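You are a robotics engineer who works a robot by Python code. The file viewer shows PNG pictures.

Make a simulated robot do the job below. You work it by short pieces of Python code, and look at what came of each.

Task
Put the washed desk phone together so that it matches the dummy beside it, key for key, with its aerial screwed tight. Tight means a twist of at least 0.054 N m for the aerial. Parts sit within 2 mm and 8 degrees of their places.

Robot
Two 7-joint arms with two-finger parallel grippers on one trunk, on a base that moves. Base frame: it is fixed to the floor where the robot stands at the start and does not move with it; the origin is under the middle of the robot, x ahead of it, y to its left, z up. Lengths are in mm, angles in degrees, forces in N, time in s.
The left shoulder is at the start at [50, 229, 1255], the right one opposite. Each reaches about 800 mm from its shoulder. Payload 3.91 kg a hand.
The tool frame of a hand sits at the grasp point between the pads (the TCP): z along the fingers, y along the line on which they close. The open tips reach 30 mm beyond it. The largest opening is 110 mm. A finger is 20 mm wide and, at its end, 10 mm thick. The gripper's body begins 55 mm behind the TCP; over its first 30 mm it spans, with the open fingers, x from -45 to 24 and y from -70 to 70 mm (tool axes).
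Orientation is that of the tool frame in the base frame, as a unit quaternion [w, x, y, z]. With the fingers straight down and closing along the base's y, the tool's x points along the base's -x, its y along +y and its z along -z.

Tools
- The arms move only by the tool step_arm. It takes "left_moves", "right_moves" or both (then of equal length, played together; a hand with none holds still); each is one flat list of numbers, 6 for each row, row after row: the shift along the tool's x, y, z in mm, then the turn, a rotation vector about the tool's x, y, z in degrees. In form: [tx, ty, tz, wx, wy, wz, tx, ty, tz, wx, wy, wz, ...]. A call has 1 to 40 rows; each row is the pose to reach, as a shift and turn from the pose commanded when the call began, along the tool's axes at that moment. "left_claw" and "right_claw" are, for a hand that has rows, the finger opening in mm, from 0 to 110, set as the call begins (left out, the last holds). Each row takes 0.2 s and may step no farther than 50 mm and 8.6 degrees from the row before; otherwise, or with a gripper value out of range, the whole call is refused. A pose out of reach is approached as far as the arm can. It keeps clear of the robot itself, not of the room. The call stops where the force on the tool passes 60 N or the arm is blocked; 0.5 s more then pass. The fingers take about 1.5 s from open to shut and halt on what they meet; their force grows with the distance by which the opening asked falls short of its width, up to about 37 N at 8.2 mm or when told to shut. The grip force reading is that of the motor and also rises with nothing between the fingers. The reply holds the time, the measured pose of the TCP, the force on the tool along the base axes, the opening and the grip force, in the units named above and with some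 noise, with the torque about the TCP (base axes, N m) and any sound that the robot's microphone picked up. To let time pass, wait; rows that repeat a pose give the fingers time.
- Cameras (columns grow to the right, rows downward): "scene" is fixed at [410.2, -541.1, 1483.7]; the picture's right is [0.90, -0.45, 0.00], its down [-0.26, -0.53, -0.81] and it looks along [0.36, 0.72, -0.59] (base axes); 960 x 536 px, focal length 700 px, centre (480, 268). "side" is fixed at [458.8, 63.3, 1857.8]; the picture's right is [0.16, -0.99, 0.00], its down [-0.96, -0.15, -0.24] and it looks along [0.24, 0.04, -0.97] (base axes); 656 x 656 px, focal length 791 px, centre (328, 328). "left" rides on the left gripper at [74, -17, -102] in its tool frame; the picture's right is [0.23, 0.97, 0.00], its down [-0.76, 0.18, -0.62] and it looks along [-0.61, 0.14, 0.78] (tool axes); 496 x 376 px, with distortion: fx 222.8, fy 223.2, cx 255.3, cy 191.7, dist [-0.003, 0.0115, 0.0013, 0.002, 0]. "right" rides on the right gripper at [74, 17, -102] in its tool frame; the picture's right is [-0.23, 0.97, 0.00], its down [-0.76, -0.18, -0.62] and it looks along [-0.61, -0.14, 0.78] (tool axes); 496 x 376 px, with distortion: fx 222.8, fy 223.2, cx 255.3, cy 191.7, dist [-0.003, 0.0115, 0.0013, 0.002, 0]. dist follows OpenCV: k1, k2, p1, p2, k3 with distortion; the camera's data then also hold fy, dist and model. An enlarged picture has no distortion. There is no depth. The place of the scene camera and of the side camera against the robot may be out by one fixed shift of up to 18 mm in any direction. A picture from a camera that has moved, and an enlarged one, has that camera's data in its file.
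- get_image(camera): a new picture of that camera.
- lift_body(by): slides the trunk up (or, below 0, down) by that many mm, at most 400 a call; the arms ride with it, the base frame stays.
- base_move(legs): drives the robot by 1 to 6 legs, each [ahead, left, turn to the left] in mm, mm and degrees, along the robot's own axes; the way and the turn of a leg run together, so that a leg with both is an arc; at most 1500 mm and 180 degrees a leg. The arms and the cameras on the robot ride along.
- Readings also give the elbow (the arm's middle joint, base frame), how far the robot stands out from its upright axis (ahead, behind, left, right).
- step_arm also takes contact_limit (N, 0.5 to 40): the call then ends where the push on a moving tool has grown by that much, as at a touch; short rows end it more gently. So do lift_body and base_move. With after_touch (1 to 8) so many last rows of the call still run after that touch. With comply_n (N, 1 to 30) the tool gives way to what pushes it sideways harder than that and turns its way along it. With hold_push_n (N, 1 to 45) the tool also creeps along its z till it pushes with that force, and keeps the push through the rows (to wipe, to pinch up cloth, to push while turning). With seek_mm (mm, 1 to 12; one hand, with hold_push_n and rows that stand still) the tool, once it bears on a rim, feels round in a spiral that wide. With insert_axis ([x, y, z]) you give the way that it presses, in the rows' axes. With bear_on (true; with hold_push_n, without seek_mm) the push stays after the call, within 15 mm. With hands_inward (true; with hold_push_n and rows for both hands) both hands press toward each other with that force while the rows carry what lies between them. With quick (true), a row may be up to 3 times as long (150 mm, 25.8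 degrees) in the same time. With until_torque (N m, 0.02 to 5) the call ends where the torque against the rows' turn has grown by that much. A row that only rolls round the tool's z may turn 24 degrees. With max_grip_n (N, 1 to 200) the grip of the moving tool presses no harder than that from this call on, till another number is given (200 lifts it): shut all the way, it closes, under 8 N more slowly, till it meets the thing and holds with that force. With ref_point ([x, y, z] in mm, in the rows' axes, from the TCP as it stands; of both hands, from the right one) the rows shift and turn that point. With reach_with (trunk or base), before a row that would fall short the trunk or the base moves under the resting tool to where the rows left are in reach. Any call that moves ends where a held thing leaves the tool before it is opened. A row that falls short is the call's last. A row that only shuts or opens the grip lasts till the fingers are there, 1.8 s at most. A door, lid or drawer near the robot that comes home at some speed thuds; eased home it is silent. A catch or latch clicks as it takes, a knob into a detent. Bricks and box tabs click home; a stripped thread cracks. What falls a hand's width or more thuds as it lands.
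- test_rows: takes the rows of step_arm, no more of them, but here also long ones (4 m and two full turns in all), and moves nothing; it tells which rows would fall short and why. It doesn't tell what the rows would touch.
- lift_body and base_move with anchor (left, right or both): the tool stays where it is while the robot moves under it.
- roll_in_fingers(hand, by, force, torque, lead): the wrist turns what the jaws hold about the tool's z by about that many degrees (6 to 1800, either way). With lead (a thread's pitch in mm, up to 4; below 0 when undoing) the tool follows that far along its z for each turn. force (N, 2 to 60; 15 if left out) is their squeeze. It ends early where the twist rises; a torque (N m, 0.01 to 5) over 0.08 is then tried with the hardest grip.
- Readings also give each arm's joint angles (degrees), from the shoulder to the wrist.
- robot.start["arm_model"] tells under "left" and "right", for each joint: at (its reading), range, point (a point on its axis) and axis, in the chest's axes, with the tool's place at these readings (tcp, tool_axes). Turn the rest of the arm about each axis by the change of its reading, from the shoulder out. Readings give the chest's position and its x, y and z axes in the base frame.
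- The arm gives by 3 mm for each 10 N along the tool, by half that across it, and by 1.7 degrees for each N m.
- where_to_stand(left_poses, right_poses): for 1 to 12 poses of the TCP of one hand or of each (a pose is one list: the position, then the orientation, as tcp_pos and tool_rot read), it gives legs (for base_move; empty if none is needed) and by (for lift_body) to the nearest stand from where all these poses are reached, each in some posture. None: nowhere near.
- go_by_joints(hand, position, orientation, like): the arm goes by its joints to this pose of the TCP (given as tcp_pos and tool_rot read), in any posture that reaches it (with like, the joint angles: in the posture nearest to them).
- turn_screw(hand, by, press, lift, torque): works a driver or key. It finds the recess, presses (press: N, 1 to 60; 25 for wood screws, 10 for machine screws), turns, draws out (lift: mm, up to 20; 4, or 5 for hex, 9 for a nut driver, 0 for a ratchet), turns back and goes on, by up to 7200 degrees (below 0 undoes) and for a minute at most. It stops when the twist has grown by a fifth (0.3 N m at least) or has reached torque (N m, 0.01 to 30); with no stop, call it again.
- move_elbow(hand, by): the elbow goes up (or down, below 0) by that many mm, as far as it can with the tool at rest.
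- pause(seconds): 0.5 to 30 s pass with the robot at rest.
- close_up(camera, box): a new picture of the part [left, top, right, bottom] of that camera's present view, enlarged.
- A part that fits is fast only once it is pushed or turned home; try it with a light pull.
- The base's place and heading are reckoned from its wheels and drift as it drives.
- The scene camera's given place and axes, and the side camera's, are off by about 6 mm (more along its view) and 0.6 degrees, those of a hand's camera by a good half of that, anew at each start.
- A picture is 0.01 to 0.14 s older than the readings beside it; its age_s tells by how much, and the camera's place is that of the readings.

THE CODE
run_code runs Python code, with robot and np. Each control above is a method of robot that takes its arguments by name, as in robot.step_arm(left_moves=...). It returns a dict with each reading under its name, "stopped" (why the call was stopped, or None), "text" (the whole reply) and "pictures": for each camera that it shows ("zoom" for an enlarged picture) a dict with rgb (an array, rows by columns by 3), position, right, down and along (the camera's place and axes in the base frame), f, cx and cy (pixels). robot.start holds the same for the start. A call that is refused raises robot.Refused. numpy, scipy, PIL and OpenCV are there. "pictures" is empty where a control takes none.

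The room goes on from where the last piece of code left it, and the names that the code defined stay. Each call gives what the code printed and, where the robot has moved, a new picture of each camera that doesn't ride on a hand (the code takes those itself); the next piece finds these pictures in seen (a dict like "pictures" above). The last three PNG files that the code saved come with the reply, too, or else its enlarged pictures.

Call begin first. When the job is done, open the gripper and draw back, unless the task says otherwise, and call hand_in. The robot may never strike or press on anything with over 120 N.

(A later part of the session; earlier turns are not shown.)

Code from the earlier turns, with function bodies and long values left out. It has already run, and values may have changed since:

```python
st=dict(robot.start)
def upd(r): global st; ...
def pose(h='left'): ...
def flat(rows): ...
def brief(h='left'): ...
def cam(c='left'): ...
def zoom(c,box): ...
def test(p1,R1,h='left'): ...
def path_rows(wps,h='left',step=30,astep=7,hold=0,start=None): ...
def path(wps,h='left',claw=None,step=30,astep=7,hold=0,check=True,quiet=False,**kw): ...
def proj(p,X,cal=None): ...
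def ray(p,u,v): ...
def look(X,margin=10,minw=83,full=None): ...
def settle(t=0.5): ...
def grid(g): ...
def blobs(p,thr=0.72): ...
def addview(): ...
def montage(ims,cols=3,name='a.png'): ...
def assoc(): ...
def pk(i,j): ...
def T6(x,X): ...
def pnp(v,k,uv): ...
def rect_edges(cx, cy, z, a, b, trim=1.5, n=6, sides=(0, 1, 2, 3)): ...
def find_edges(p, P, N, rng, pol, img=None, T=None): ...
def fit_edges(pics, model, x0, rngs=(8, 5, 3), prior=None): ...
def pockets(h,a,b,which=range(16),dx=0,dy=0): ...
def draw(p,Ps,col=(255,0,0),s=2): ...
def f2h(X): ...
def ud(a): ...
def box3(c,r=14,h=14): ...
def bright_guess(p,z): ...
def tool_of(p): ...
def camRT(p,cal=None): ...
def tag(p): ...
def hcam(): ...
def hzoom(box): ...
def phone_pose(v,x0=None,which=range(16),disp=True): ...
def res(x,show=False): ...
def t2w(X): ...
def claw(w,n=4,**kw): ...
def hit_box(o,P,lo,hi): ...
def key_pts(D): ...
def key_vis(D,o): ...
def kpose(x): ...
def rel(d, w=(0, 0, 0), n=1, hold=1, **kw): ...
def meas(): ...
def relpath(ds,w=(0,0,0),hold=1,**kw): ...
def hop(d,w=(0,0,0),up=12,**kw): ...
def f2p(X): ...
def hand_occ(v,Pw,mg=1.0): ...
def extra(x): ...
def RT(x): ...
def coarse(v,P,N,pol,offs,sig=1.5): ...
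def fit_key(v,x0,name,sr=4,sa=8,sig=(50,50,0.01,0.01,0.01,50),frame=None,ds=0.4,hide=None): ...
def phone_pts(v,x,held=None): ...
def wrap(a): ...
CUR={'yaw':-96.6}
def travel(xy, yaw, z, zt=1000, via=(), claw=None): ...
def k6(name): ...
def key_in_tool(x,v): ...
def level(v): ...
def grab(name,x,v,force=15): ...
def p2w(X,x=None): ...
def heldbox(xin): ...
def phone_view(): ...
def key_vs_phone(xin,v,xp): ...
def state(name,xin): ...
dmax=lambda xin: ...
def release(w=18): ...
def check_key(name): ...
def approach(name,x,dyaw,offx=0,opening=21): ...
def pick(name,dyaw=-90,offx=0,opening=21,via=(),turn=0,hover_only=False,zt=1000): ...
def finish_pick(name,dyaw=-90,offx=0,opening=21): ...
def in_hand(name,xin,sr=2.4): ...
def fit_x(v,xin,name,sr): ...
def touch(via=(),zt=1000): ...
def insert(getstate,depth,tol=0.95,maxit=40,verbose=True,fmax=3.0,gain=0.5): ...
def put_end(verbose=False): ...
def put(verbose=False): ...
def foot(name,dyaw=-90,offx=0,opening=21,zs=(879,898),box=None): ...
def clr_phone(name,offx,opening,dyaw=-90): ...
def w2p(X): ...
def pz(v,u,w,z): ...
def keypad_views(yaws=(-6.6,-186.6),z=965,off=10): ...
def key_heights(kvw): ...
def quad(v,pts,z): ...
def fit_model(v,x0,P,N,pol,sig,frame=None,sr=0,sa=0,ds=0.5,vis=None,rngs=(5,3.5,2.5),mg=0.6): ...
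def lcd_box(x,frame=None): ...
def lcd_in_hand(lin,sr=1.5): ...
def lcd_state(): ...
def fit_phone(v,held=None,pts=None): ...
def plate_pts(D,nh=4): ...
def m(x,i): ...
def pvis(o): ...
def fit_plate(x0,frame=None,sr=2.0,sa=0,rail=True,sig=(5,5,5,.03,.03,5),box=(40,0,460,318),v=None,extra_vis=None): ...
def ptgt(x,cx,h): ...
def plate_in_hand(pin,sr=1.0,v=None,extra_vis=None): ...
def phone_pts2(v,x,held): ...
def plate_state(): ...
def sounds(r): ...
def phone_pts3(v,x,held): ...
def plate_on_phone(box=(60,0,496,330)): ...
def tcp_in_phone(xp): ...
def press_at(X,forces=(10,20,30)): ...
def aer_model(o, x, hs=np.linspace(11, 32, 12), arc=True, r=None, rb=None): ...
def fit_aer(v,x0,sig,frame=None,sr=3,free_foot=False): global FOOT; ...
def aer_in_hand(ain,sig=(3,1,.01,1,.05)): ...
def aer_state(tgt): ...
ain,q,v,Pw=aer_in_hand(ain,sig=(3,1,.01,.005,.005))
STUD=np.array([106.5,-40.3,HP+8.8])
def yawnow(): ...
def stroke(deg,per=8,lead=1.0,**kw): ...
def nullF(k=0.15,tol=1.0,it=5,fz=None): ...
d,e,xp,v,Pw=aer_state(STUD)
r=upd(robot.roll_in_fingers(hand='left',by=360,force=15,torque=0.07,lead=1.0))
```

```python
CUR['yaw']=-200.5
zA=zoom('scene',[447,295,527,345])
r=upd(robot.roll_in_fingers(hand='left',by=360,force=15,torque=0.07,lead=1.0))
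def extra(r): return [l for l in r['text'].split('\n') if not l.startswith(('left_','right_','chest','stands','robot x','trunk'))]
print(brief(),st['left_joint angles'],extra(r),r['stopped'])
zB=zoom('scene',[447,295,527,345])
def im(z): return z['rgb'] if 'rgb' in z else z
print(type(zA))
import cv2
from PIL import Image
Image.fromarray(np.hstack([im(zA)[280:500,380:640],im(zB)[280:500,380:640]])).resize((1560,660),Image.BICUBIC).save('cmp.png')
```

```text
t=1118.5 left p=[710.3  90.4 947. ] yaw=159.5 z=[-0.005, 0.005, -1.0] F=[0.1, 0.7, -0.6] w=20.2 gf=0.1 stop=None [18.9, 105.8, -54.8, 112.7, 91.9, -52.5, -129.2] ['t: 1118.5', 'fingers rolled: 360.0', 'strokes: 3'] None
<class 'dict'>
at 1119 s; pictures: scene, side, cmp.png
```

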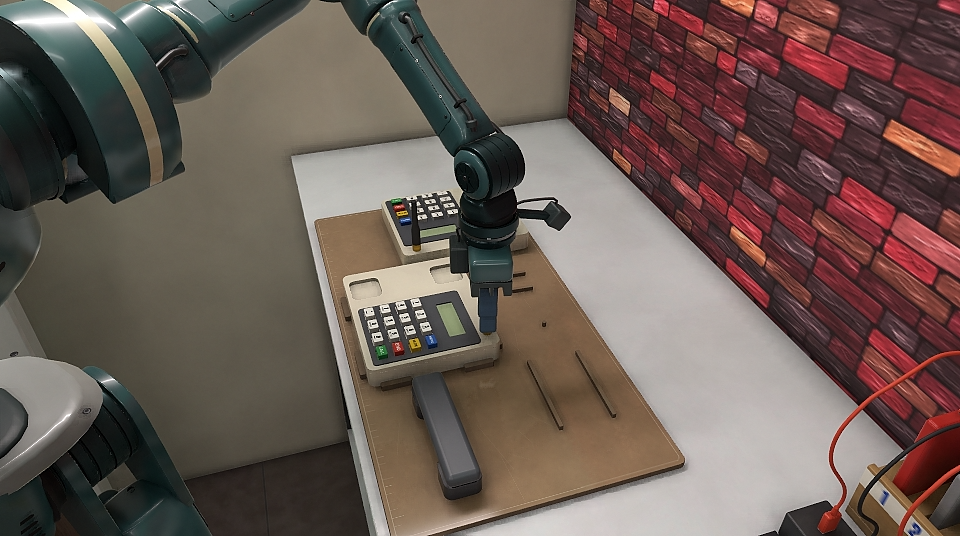

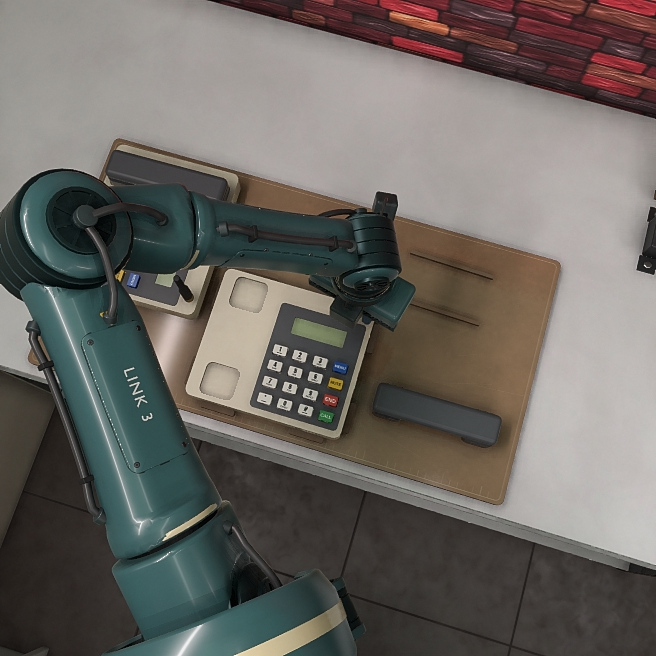

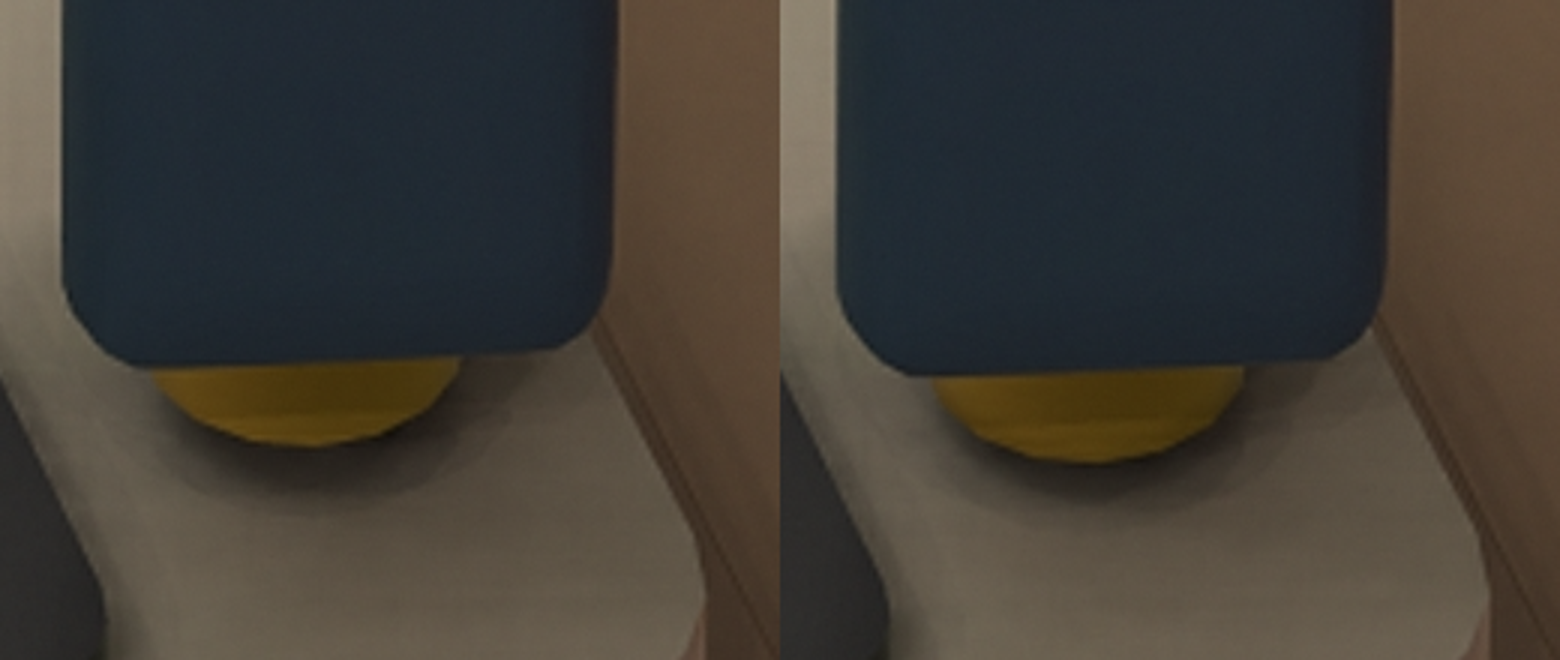

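```python
claw(45,n=4)
upd(robot.move_elbow(hand='left',by=-30)); print(brief(),st['left_joint angles'],st['left_elbow'])
claw(20,n=4); print(brief())
v=hzoom([200,110,310,200])
```

```text
t=1121.0 left p=[710.3  90.5 947. ] yaw=159.5 z=[-0.005, 0.005, -1.0] F=[-0.2, -0.7, -0.4] w=45.0 gf=0.1 stop=None [37.9, 103.4, -69.2, 112.8, 88.5, -58.1, -129.3] [609.4, 326.1, 1297.4]
t=1123.0 left p=[710.2  90.5 946.8] yaw=159.5 z=[-0.005, 0.005, -1.0] F=[0.2, 0.3, -0.2] w=20.7 gf=0.1 stop=None
at 1123 s; pictures: scene, side, 1990_zoom.png
```

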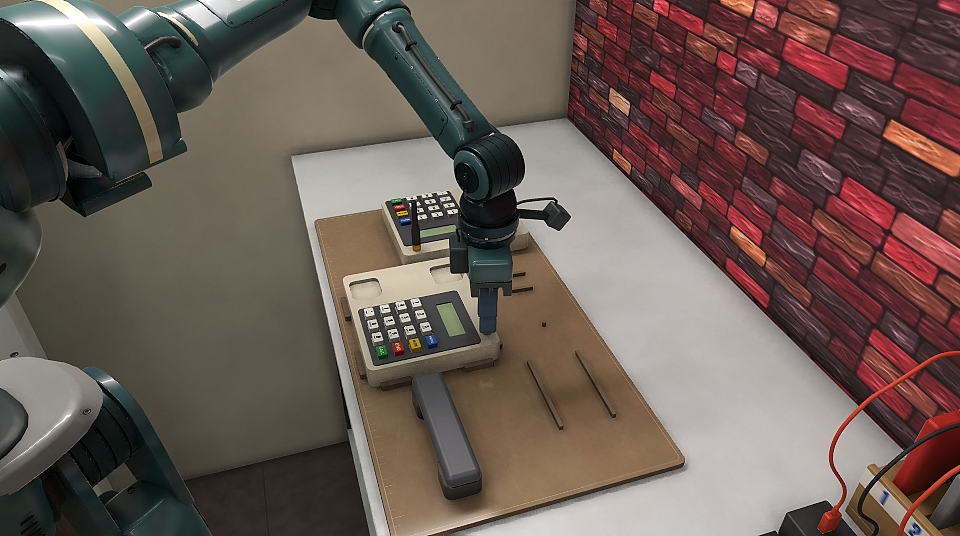

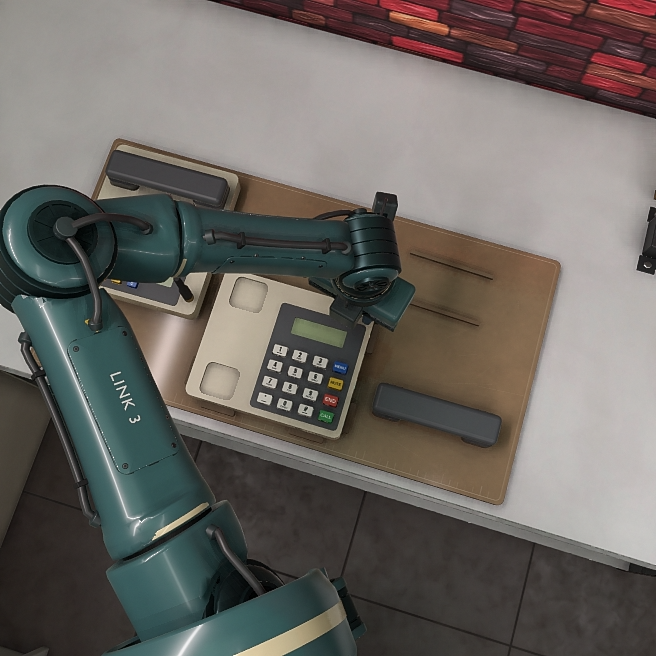

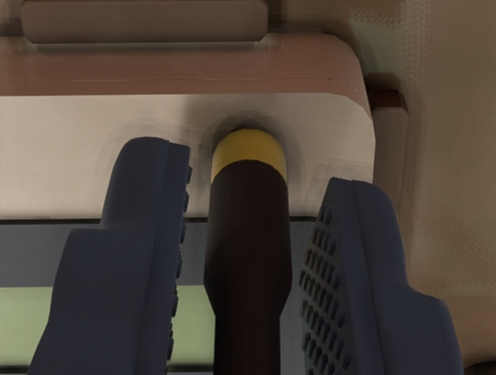

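```python
r=upd(robot.roll_in_fingers(hand='left',by=720,force=15,torque=0.07,lead=0.8))
print(brief(),st['left_joint angles'],extra(r),r['stopped'])
zC=zoom('scene',[447,295,527,345])
Image.fromarray(np.hstack([im(zB)[280:500,380:640],im(zC)[280:500,380:640]])).resize((1560,660),Image.BICUBIC).save('cmp.png')
v=hzoom([200,110,310,200]); Image.fromarray(v['rgb']).save('h.png')
```

```text
t=1169.8 left p=[709.8  89.7 945.3] yaw=-37.8 z=[-0.008, 0.003, -1.0] F=[0.6, 0.3, -0.5] w=19.8 gf=0.0 stop=the twist at the wrist rose to the torque asked for [18.6, 105.7, -54.4, 112.4, 92.3, -52.6, 33.2] ['t: 1169.8', 'fingers rolled: 608.0', 'strokes: 6', 'stopped: the twist at the wrist rose to the torque asked for'] the twist at the wrist rose to the torque asked for
at 1170 s; pictures: scene, side, cmp.png, h.png
```

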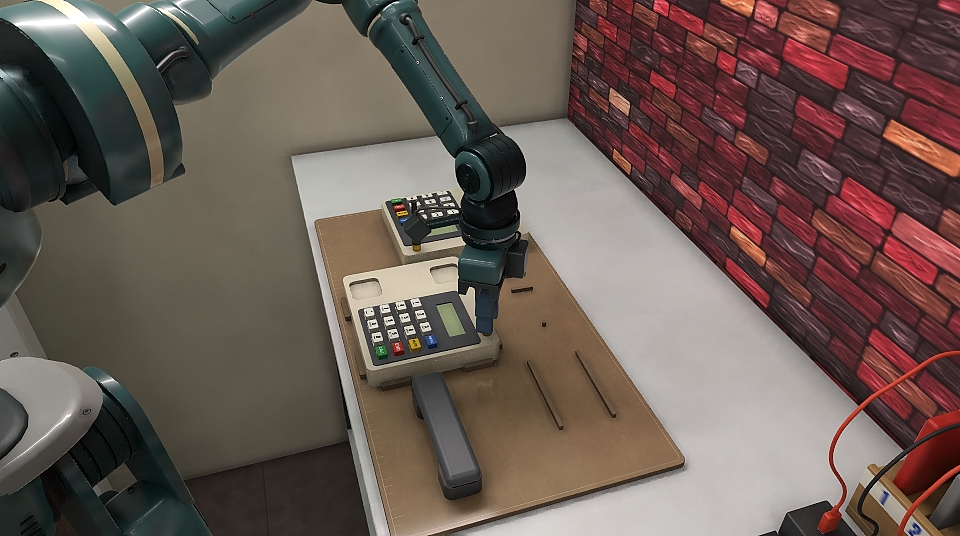

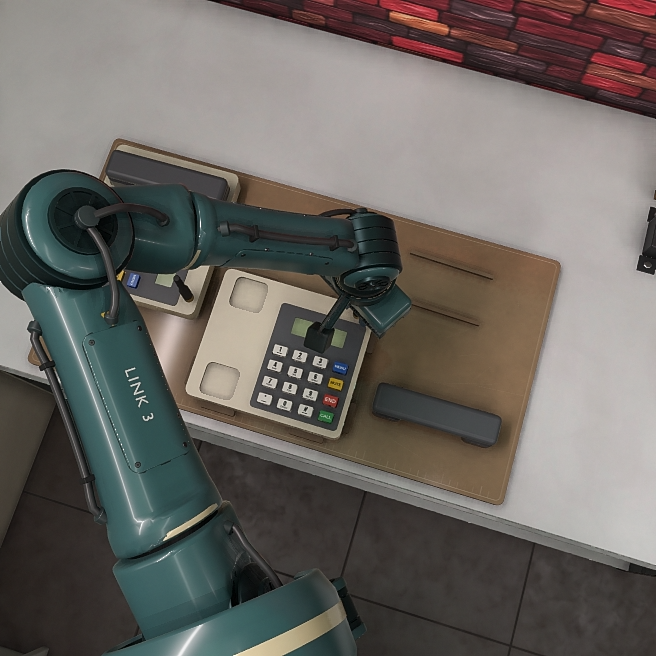

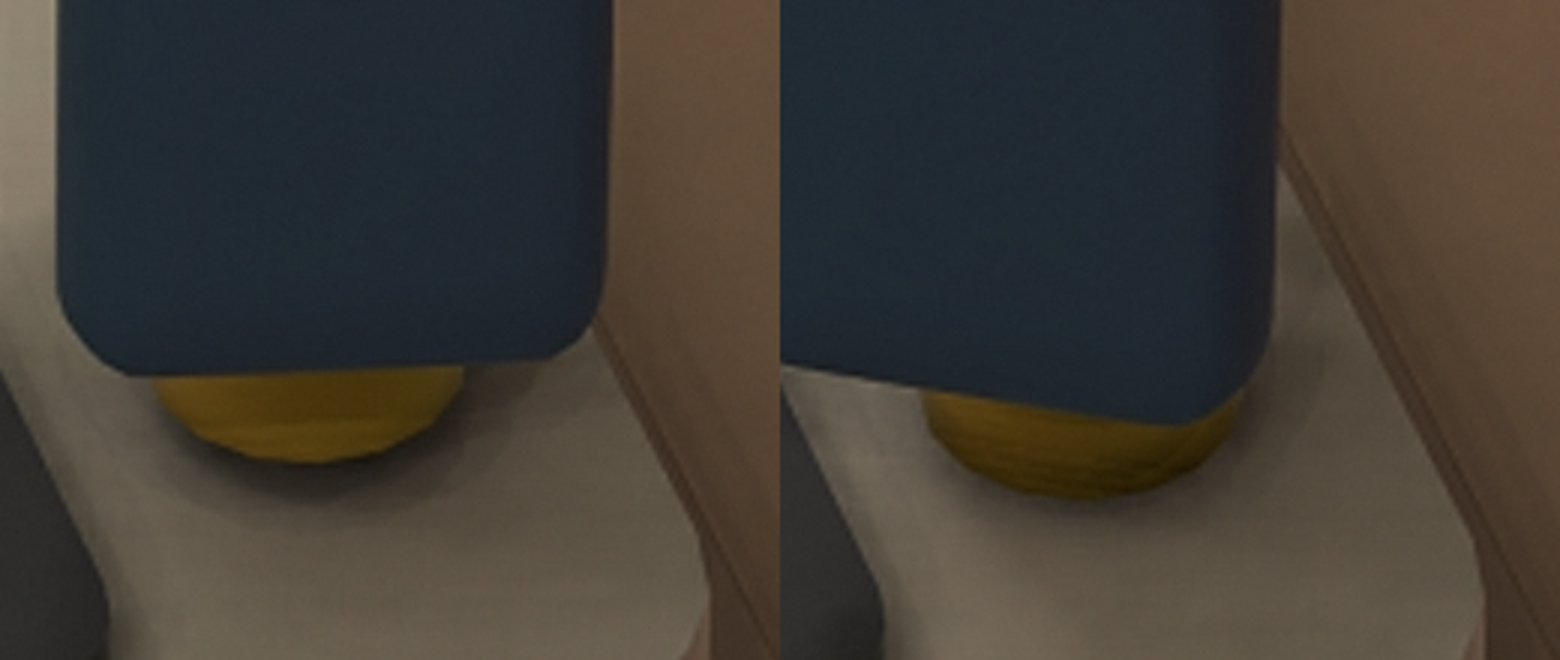

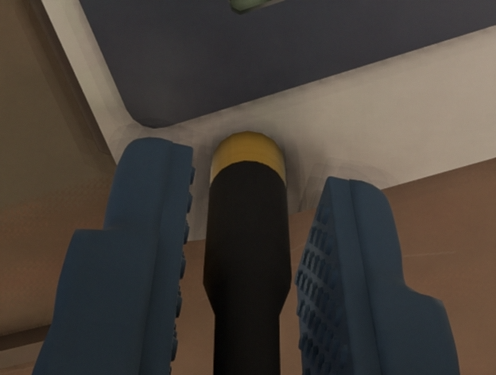

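```python
CUR['yaw']=-37.8
def meanT(n=16):
    T=[];F=[]
    for i in range(n):
        r=robot.pause(seconds=0.5); T.append(r['left_ft_torque']); F.append(r['left_mean force'])
        if 'heard' in r['text']: print(extra(r))
    upd(r); T=np.array(T); return np.round(T.mean(0),4),np.round(T.std(0)/np.sqrt(n),4),np.round(np.mean(F,0),2)
print('open',meanT(24))
claw(0,n=8,max_grip_n=15); print(brief())
print('shut',meanT(16))
```

```text
open (array([-0.  , -0.01,  0.01]), array([0., 0., 0.]), array([-0.08,  0.01,  0.  ]))
t=1184.2 left p=[709.8  89.7 945.3] yaw=-37.8 z=[-0.008, 0.003, -1.0] F=[-0.7, 0.2, -0.9] w=11.7 gf=13.1 stop=None
shut (array([ 0.03, -0.02, -0.  ]), array([0.01, 0.  , 0.01]), array([-0.11, -0.21,  0.08]))
at 1192 s; pictures: scene, side
```

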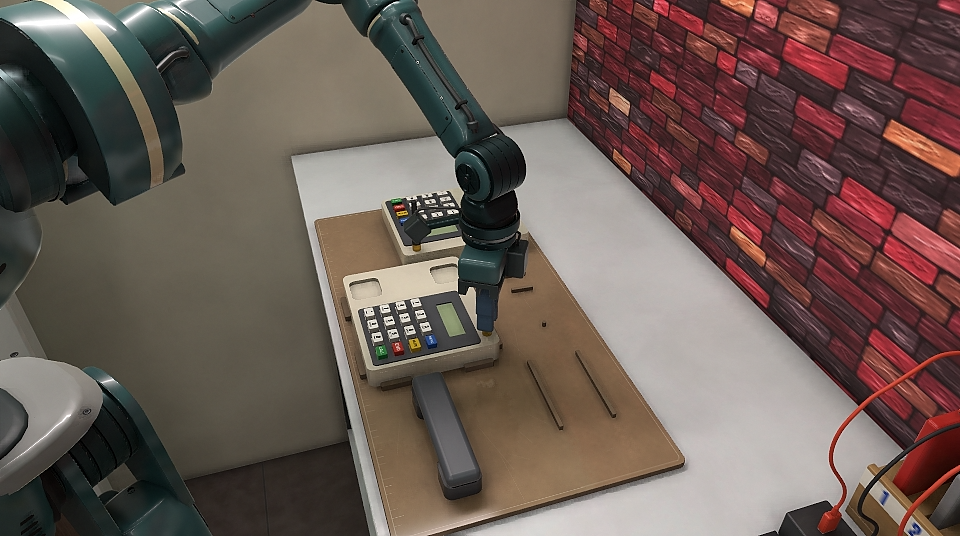

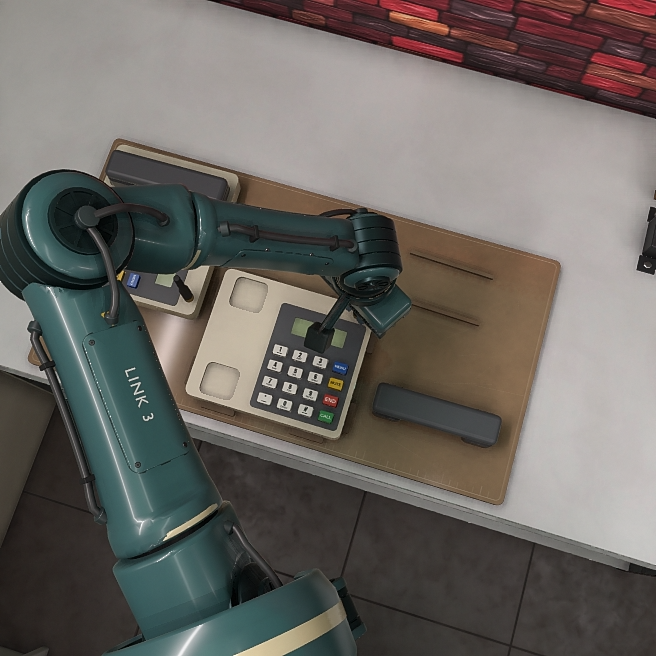

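```python
def showT(tag,n=16):
    T,s,F=meanT(n); print(tag,'Tz=%.4f +- %.4f'%(T[2],s[2]),'Txy',T[:2].tolist(),'F',F.tolist(),'yaw %.2f'%yawnow()); return T[2]
t0=showT('start',16)
tot=0
for k in range(4):
    r=upd(robot.step_arm(left_moves=[0,0,0,0,0,0.5, 0,0,0,0,0,1.0, 0,0,0,0,0,1.0])); tot+=1
    t=showT(f'+{tot}',16)
    if t>0.075: break
```

```text
start Tz=-0.0025 +- 0.0034 Txy [0.035, -0.0262] F [-0.17, -0.08, 0.05] yaw -37.81
+1 Tz=0.0163 +- 0.0066 Txy [0.0062, 0.0012] F [-0.06, 0.09, 0.08] yaw -38.54
+2 Tz=0.0231 +- 0.0050 Txy [-0.0012, 0.0088] F [-0.06, -0.01, 0.06] yaw -39.62
+3 Tz=0.0169 +- 0.0053 Txy [0.0013, -0.0056] F [-0.11, 0.07, 0.02] yaw -40.75
+4 Tz=0.0194 +- 0.0053 Txy [0.0025, -0.0106] F [-0.01, 0.05, 0.01] yaw -41.58
at 1236 s; pictures: scene, side
```

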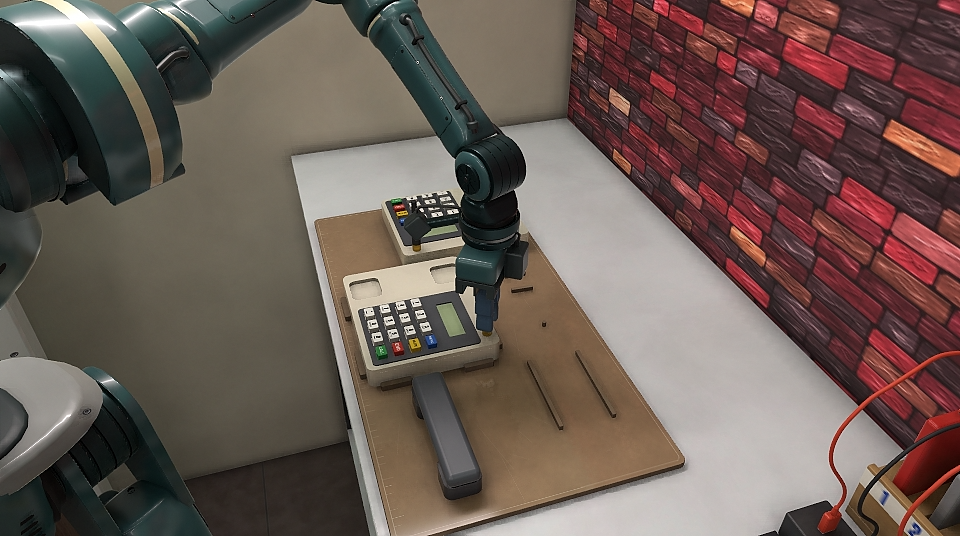

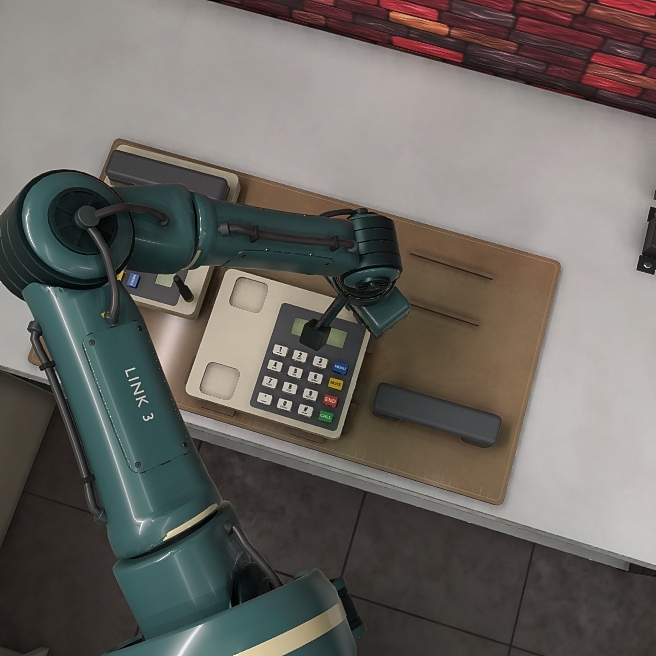

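```python
def facet():
    return zoom('scene',[474,320,500,338])['rgb'], hzoom([236,134,272,162])['rgb']
f0=facet()
y0=yawnow()
rows=[[0,0,0,0,0,1.0*i] for i in range(1,11)]
r=upd(robot.step_arm(left_moves=flat(rows),until_torque=0.05)); print(extra(r),r['stopped'],'turned',y0-yawnow(),'T',r['left_ft_torque'])
print([robot.pause(seconds=0.5)['left_ft_torque'][2] for i in range(12)])
f1=facet()
Image.fromarray(np.hstack([f0[0],f1[0]])).save('s.png'); Image.fromarray(np.hstack([f0[1],f1[1]])).save('h.png')
```

```text
['t: 1236.5', "left joints allow a turn about the tool's z of: [200.0, -140.0]", 'stopped in row 2 (left hand): the torque grew by the amount asked; the commanded pose is now the measured one'] stopped in row 2 (left hand): the torque grew by the amount asked; the commanded pose is now the measured one turned 0.25496432131510005 T [0.01, -0.06, -0.05]
[0.02, -0.02, 0.01, -0.01, -0.02, -0.02, -0.01, -0.03, -0.02, 0.01, 0.0, -0.03]
at 1243 s; pictures: scene, side, s.png, h.png
```

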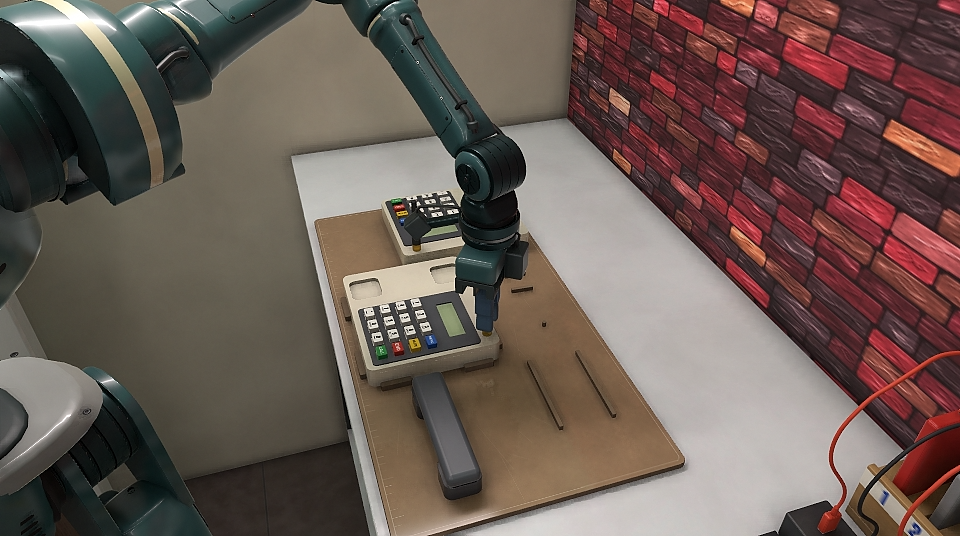

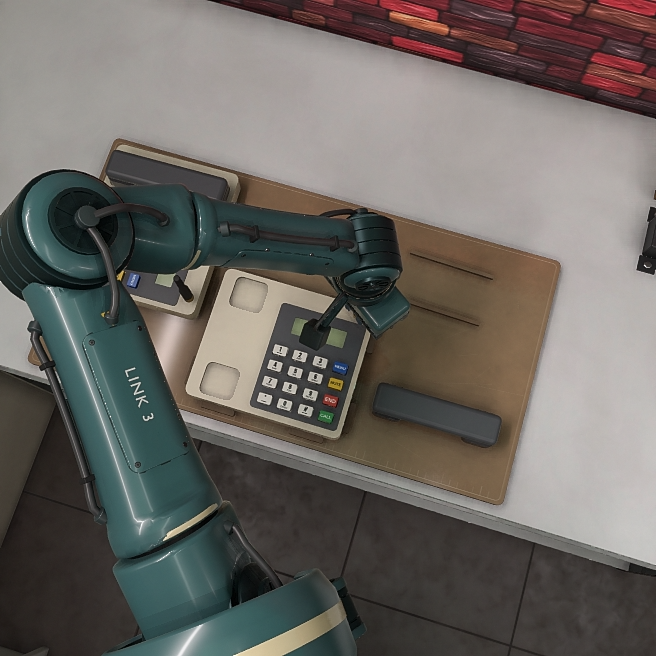

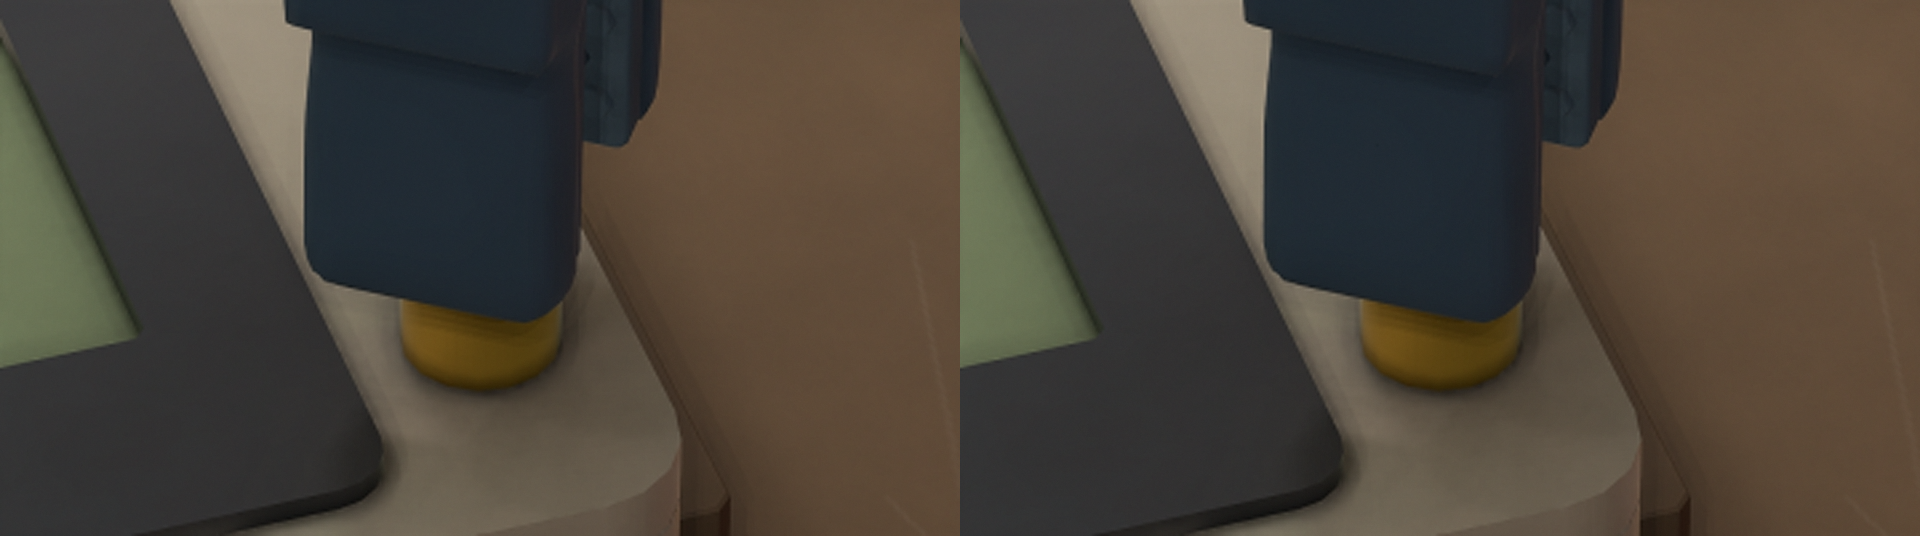

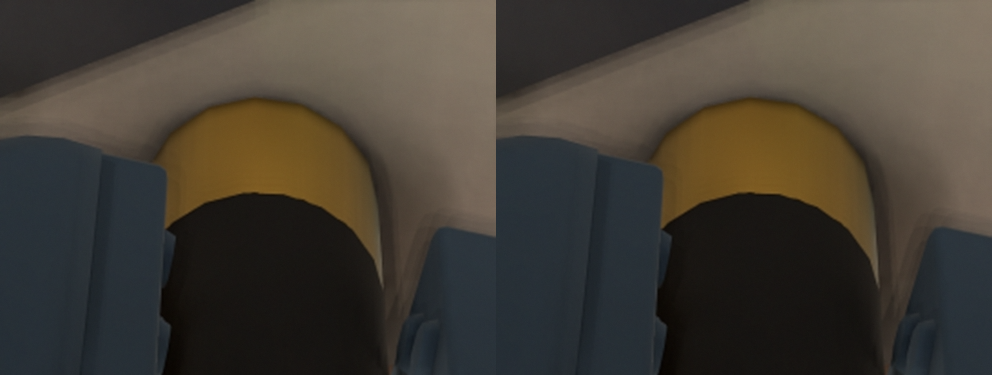

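```python
def fz(n=3):
    return np.mean([hzoom([243,137,267,155])['rgb'].astype(float) for i in range(n)],0)
g0=fz(); y0=yawnow(); L=[]
for k in range(12):
    r=upd(robot.step_arm(left_moves=[0,0,0,0,0,0.5])); a=[r['left_ft_torque'][2]]
    a+=[robot.pause(seconds=0.5)['left_ft_torque'][2] for i in range(3)]
    L.append(a); print(k,r['t'],'%.2f'%(y0-yawnow()),a)
    if k>=1 and np.mean(L[-2:])>0.08: break
print(np.mean(L,0).tolist())
g1=fz()
Image.fromarray(np.vstack([g0,g1]).astype(np.uint8)).resize((992,1500),Image.BICUBIC).save('h.png')
```

```text
0 1243.0 0.26 [0.09, 0.03, 0.05, 0.03]
1 1244.8 0.87 [0.09, 0.04, 0.03, 0.03]
2 1246.6 1.23 [0.07, 0.05, 0.05, 0.01]
3 1248.5 1.85 [0.1, 0.04, 0.01, 0.0]
4 1250.5 2.36 [0.13, 0.02, 0.02, 0.01]
5 1252.4 2.83 [0.1, 0.05, 0.02, 0.03]
6 1254.2 3.34 [0.1, 0.06, 0.07, 0.07]
7 1256.1 3.70 [0.12, 0.09, 0.05, 0.05]
8 1257.9 4.06 [0.1, 0.09, 0.06, 0.04]
9 1259.9 4.83 [0.09, 0.07, 0.06, 0.07]
10 1261.8 5.19 [0.09, 0.06, 0.09, 0.07]
11 1263.8 5.81 [0.06, 0.06, 0.09, 0.08]
[0.09499999999999999, 0.055000000000000014, 0.049999999999999996, 0.04083333333333333]
at 1265 s; pictures: scene, side, h.png
```

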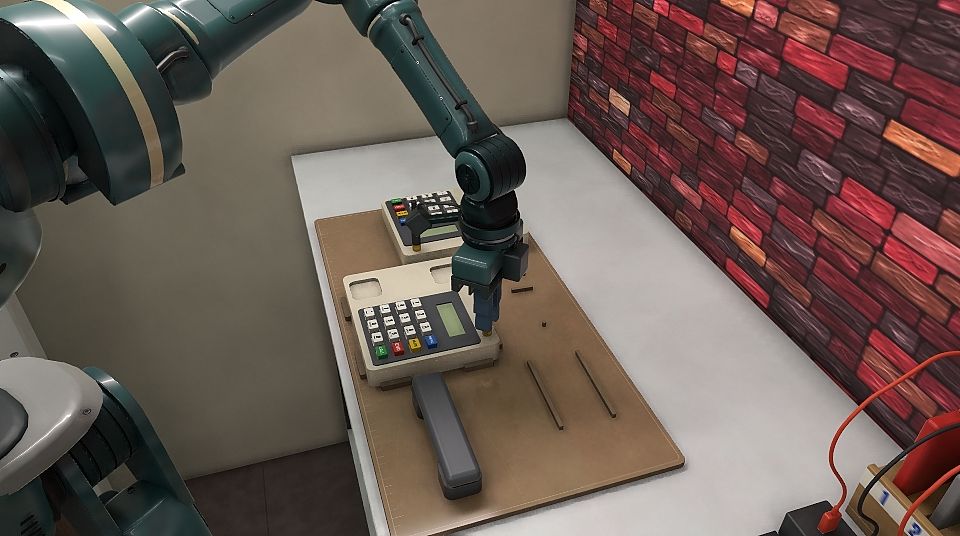

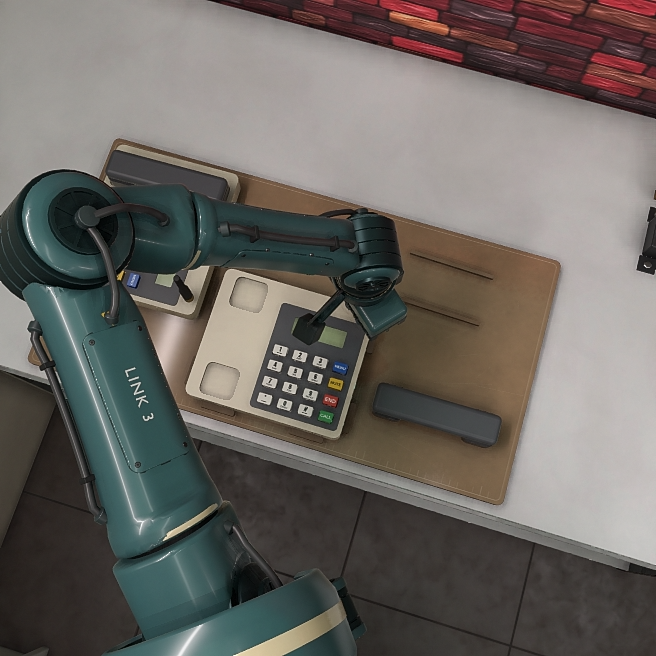

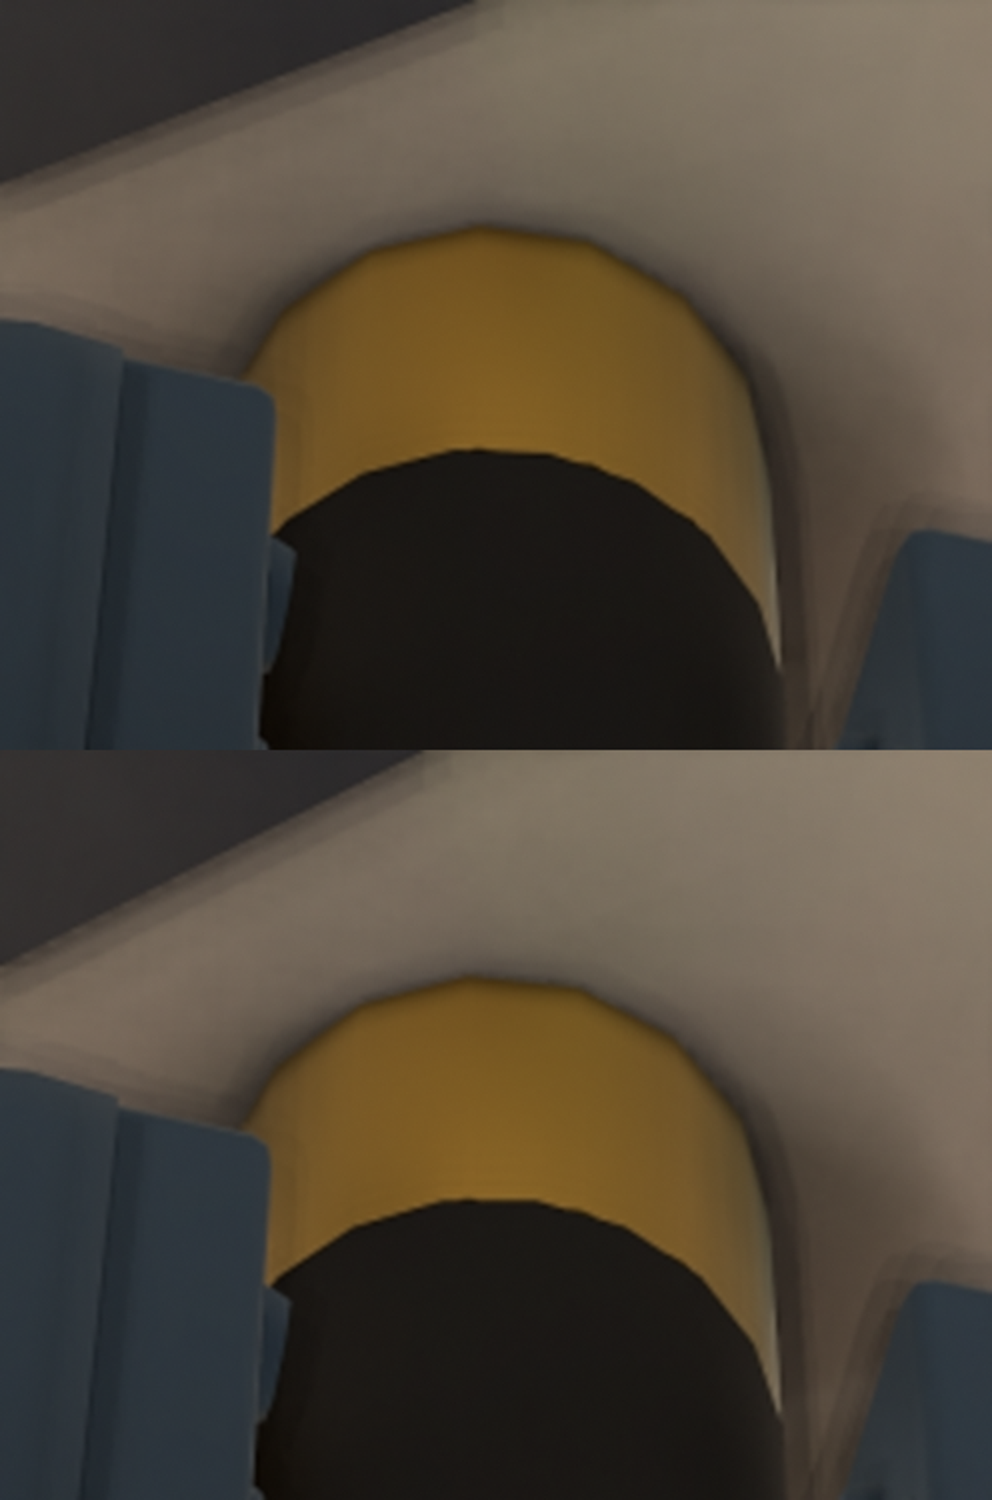

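```python
for i in range(3): showT('rest',12)
```

```text
rest Tz=0.0275 +- 0.0055 Txy [0.0075, -0.0025] F [-0.07, 0.01, 0.0] yaw -47.90
rest Tz=0.0100 +- 0.0044 Txy [0.0075, -0.0042] F [-0.03, 0.01, -0.12] yaw -47.90
rest Tz=-0.0083 +- 0.0050 Txy [-0.005, -0.0008] F [-0.08, 0.02, -0.01] yaw -47.90
at 1284 s; pictures: scene, side
```

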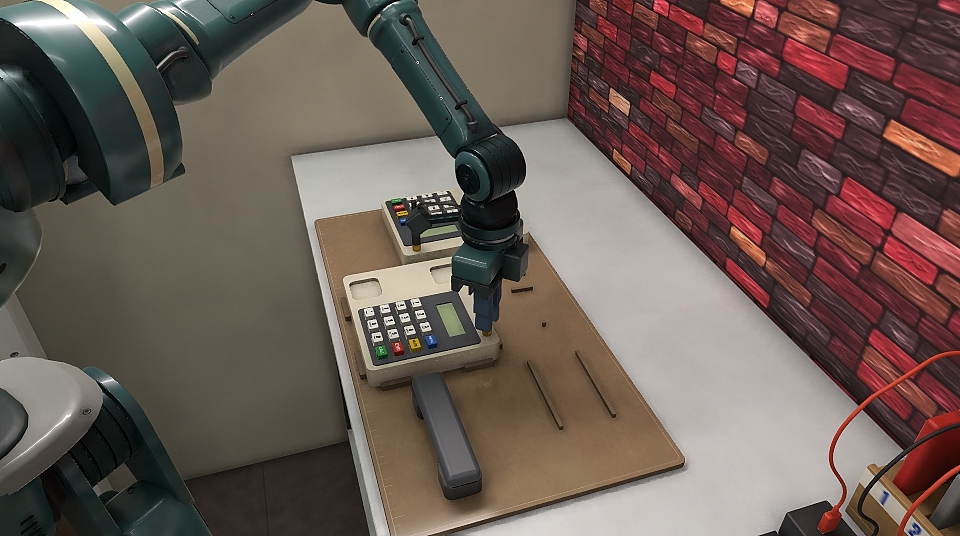

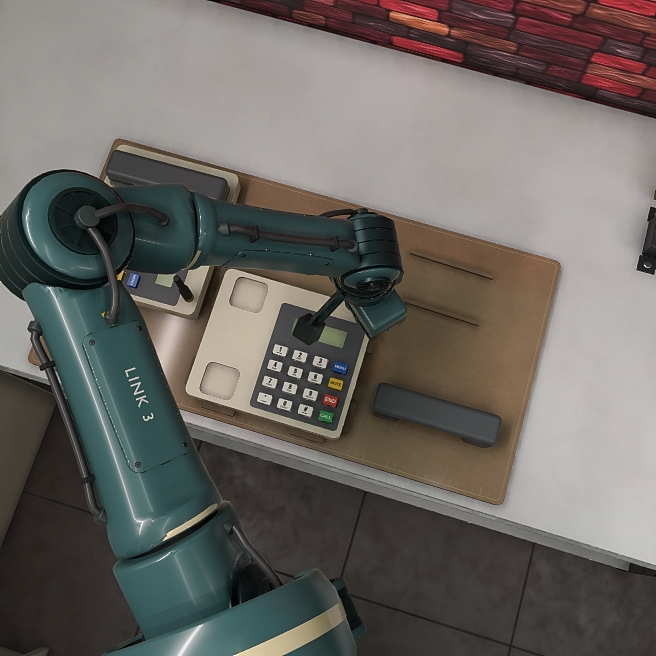

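```python
g1=fz(); y0=yawnow(); L=[]
for k in range(10):
    r=upd(robot.step_arm(left_moves=[0,0,0,0,0,0.5])); a=[r['left_ft_torque'][2]]
    if 'heard' in r['text']: print(extra(r)); break
    a+=[robot.pause(seconds=0.5)['left_ft_torque'][2] for i in range(2)]
    L.append(a); print(k,r['t'],'%.2f'%(y0-yawnow()),a)
    if k>=1 and np.mean(L[-2:])>0.115: break
print(np.mean(L,0).tolist(),brief())
g2=fz()
Image.fromarray(np.vstack([g1[60:300],g2[60:300]]).astype(np.uint8)).resize((1488,1440),Image.BICUBIC).save('h.png')
```

```text
0 1284.6 0.36 [0.08, 0.05, 0.04]
1 1286.1 0.62 [0.08, 0.08, 0.04]
2 1287.5 1.13 [0.11, 0.09, 0.04]
3 1288.9 1.64 [0.08, 0.08, 0.05]
4 1290.3 2.26 [0.1, 0.08, 0.07]
5 1291.8 2.67 [0.08, 0.03, 0.03]
6 1293.2 3.28 [0.13, 0.08, 0.04]
7 1294.7 3.79 [0.09, 0.08, 0.09]
8 1296.0 4.05 [0.08, 0.05, 0.06]
9 1297.4 4.56 [0.08, 0.12, 0.1]
[0.091, 0.07400000000000001, 0.05600000000000001] t=1297.4 left p=[709.7  89.4 945.1] yaw=-52.5 z=[-0.008, 0.006, -1.0] F=[-0.6, 0.2, -0.1] w=12.1 gf=14.2 stop=None
at 1298 s; pictures: scene, side, h.png
```

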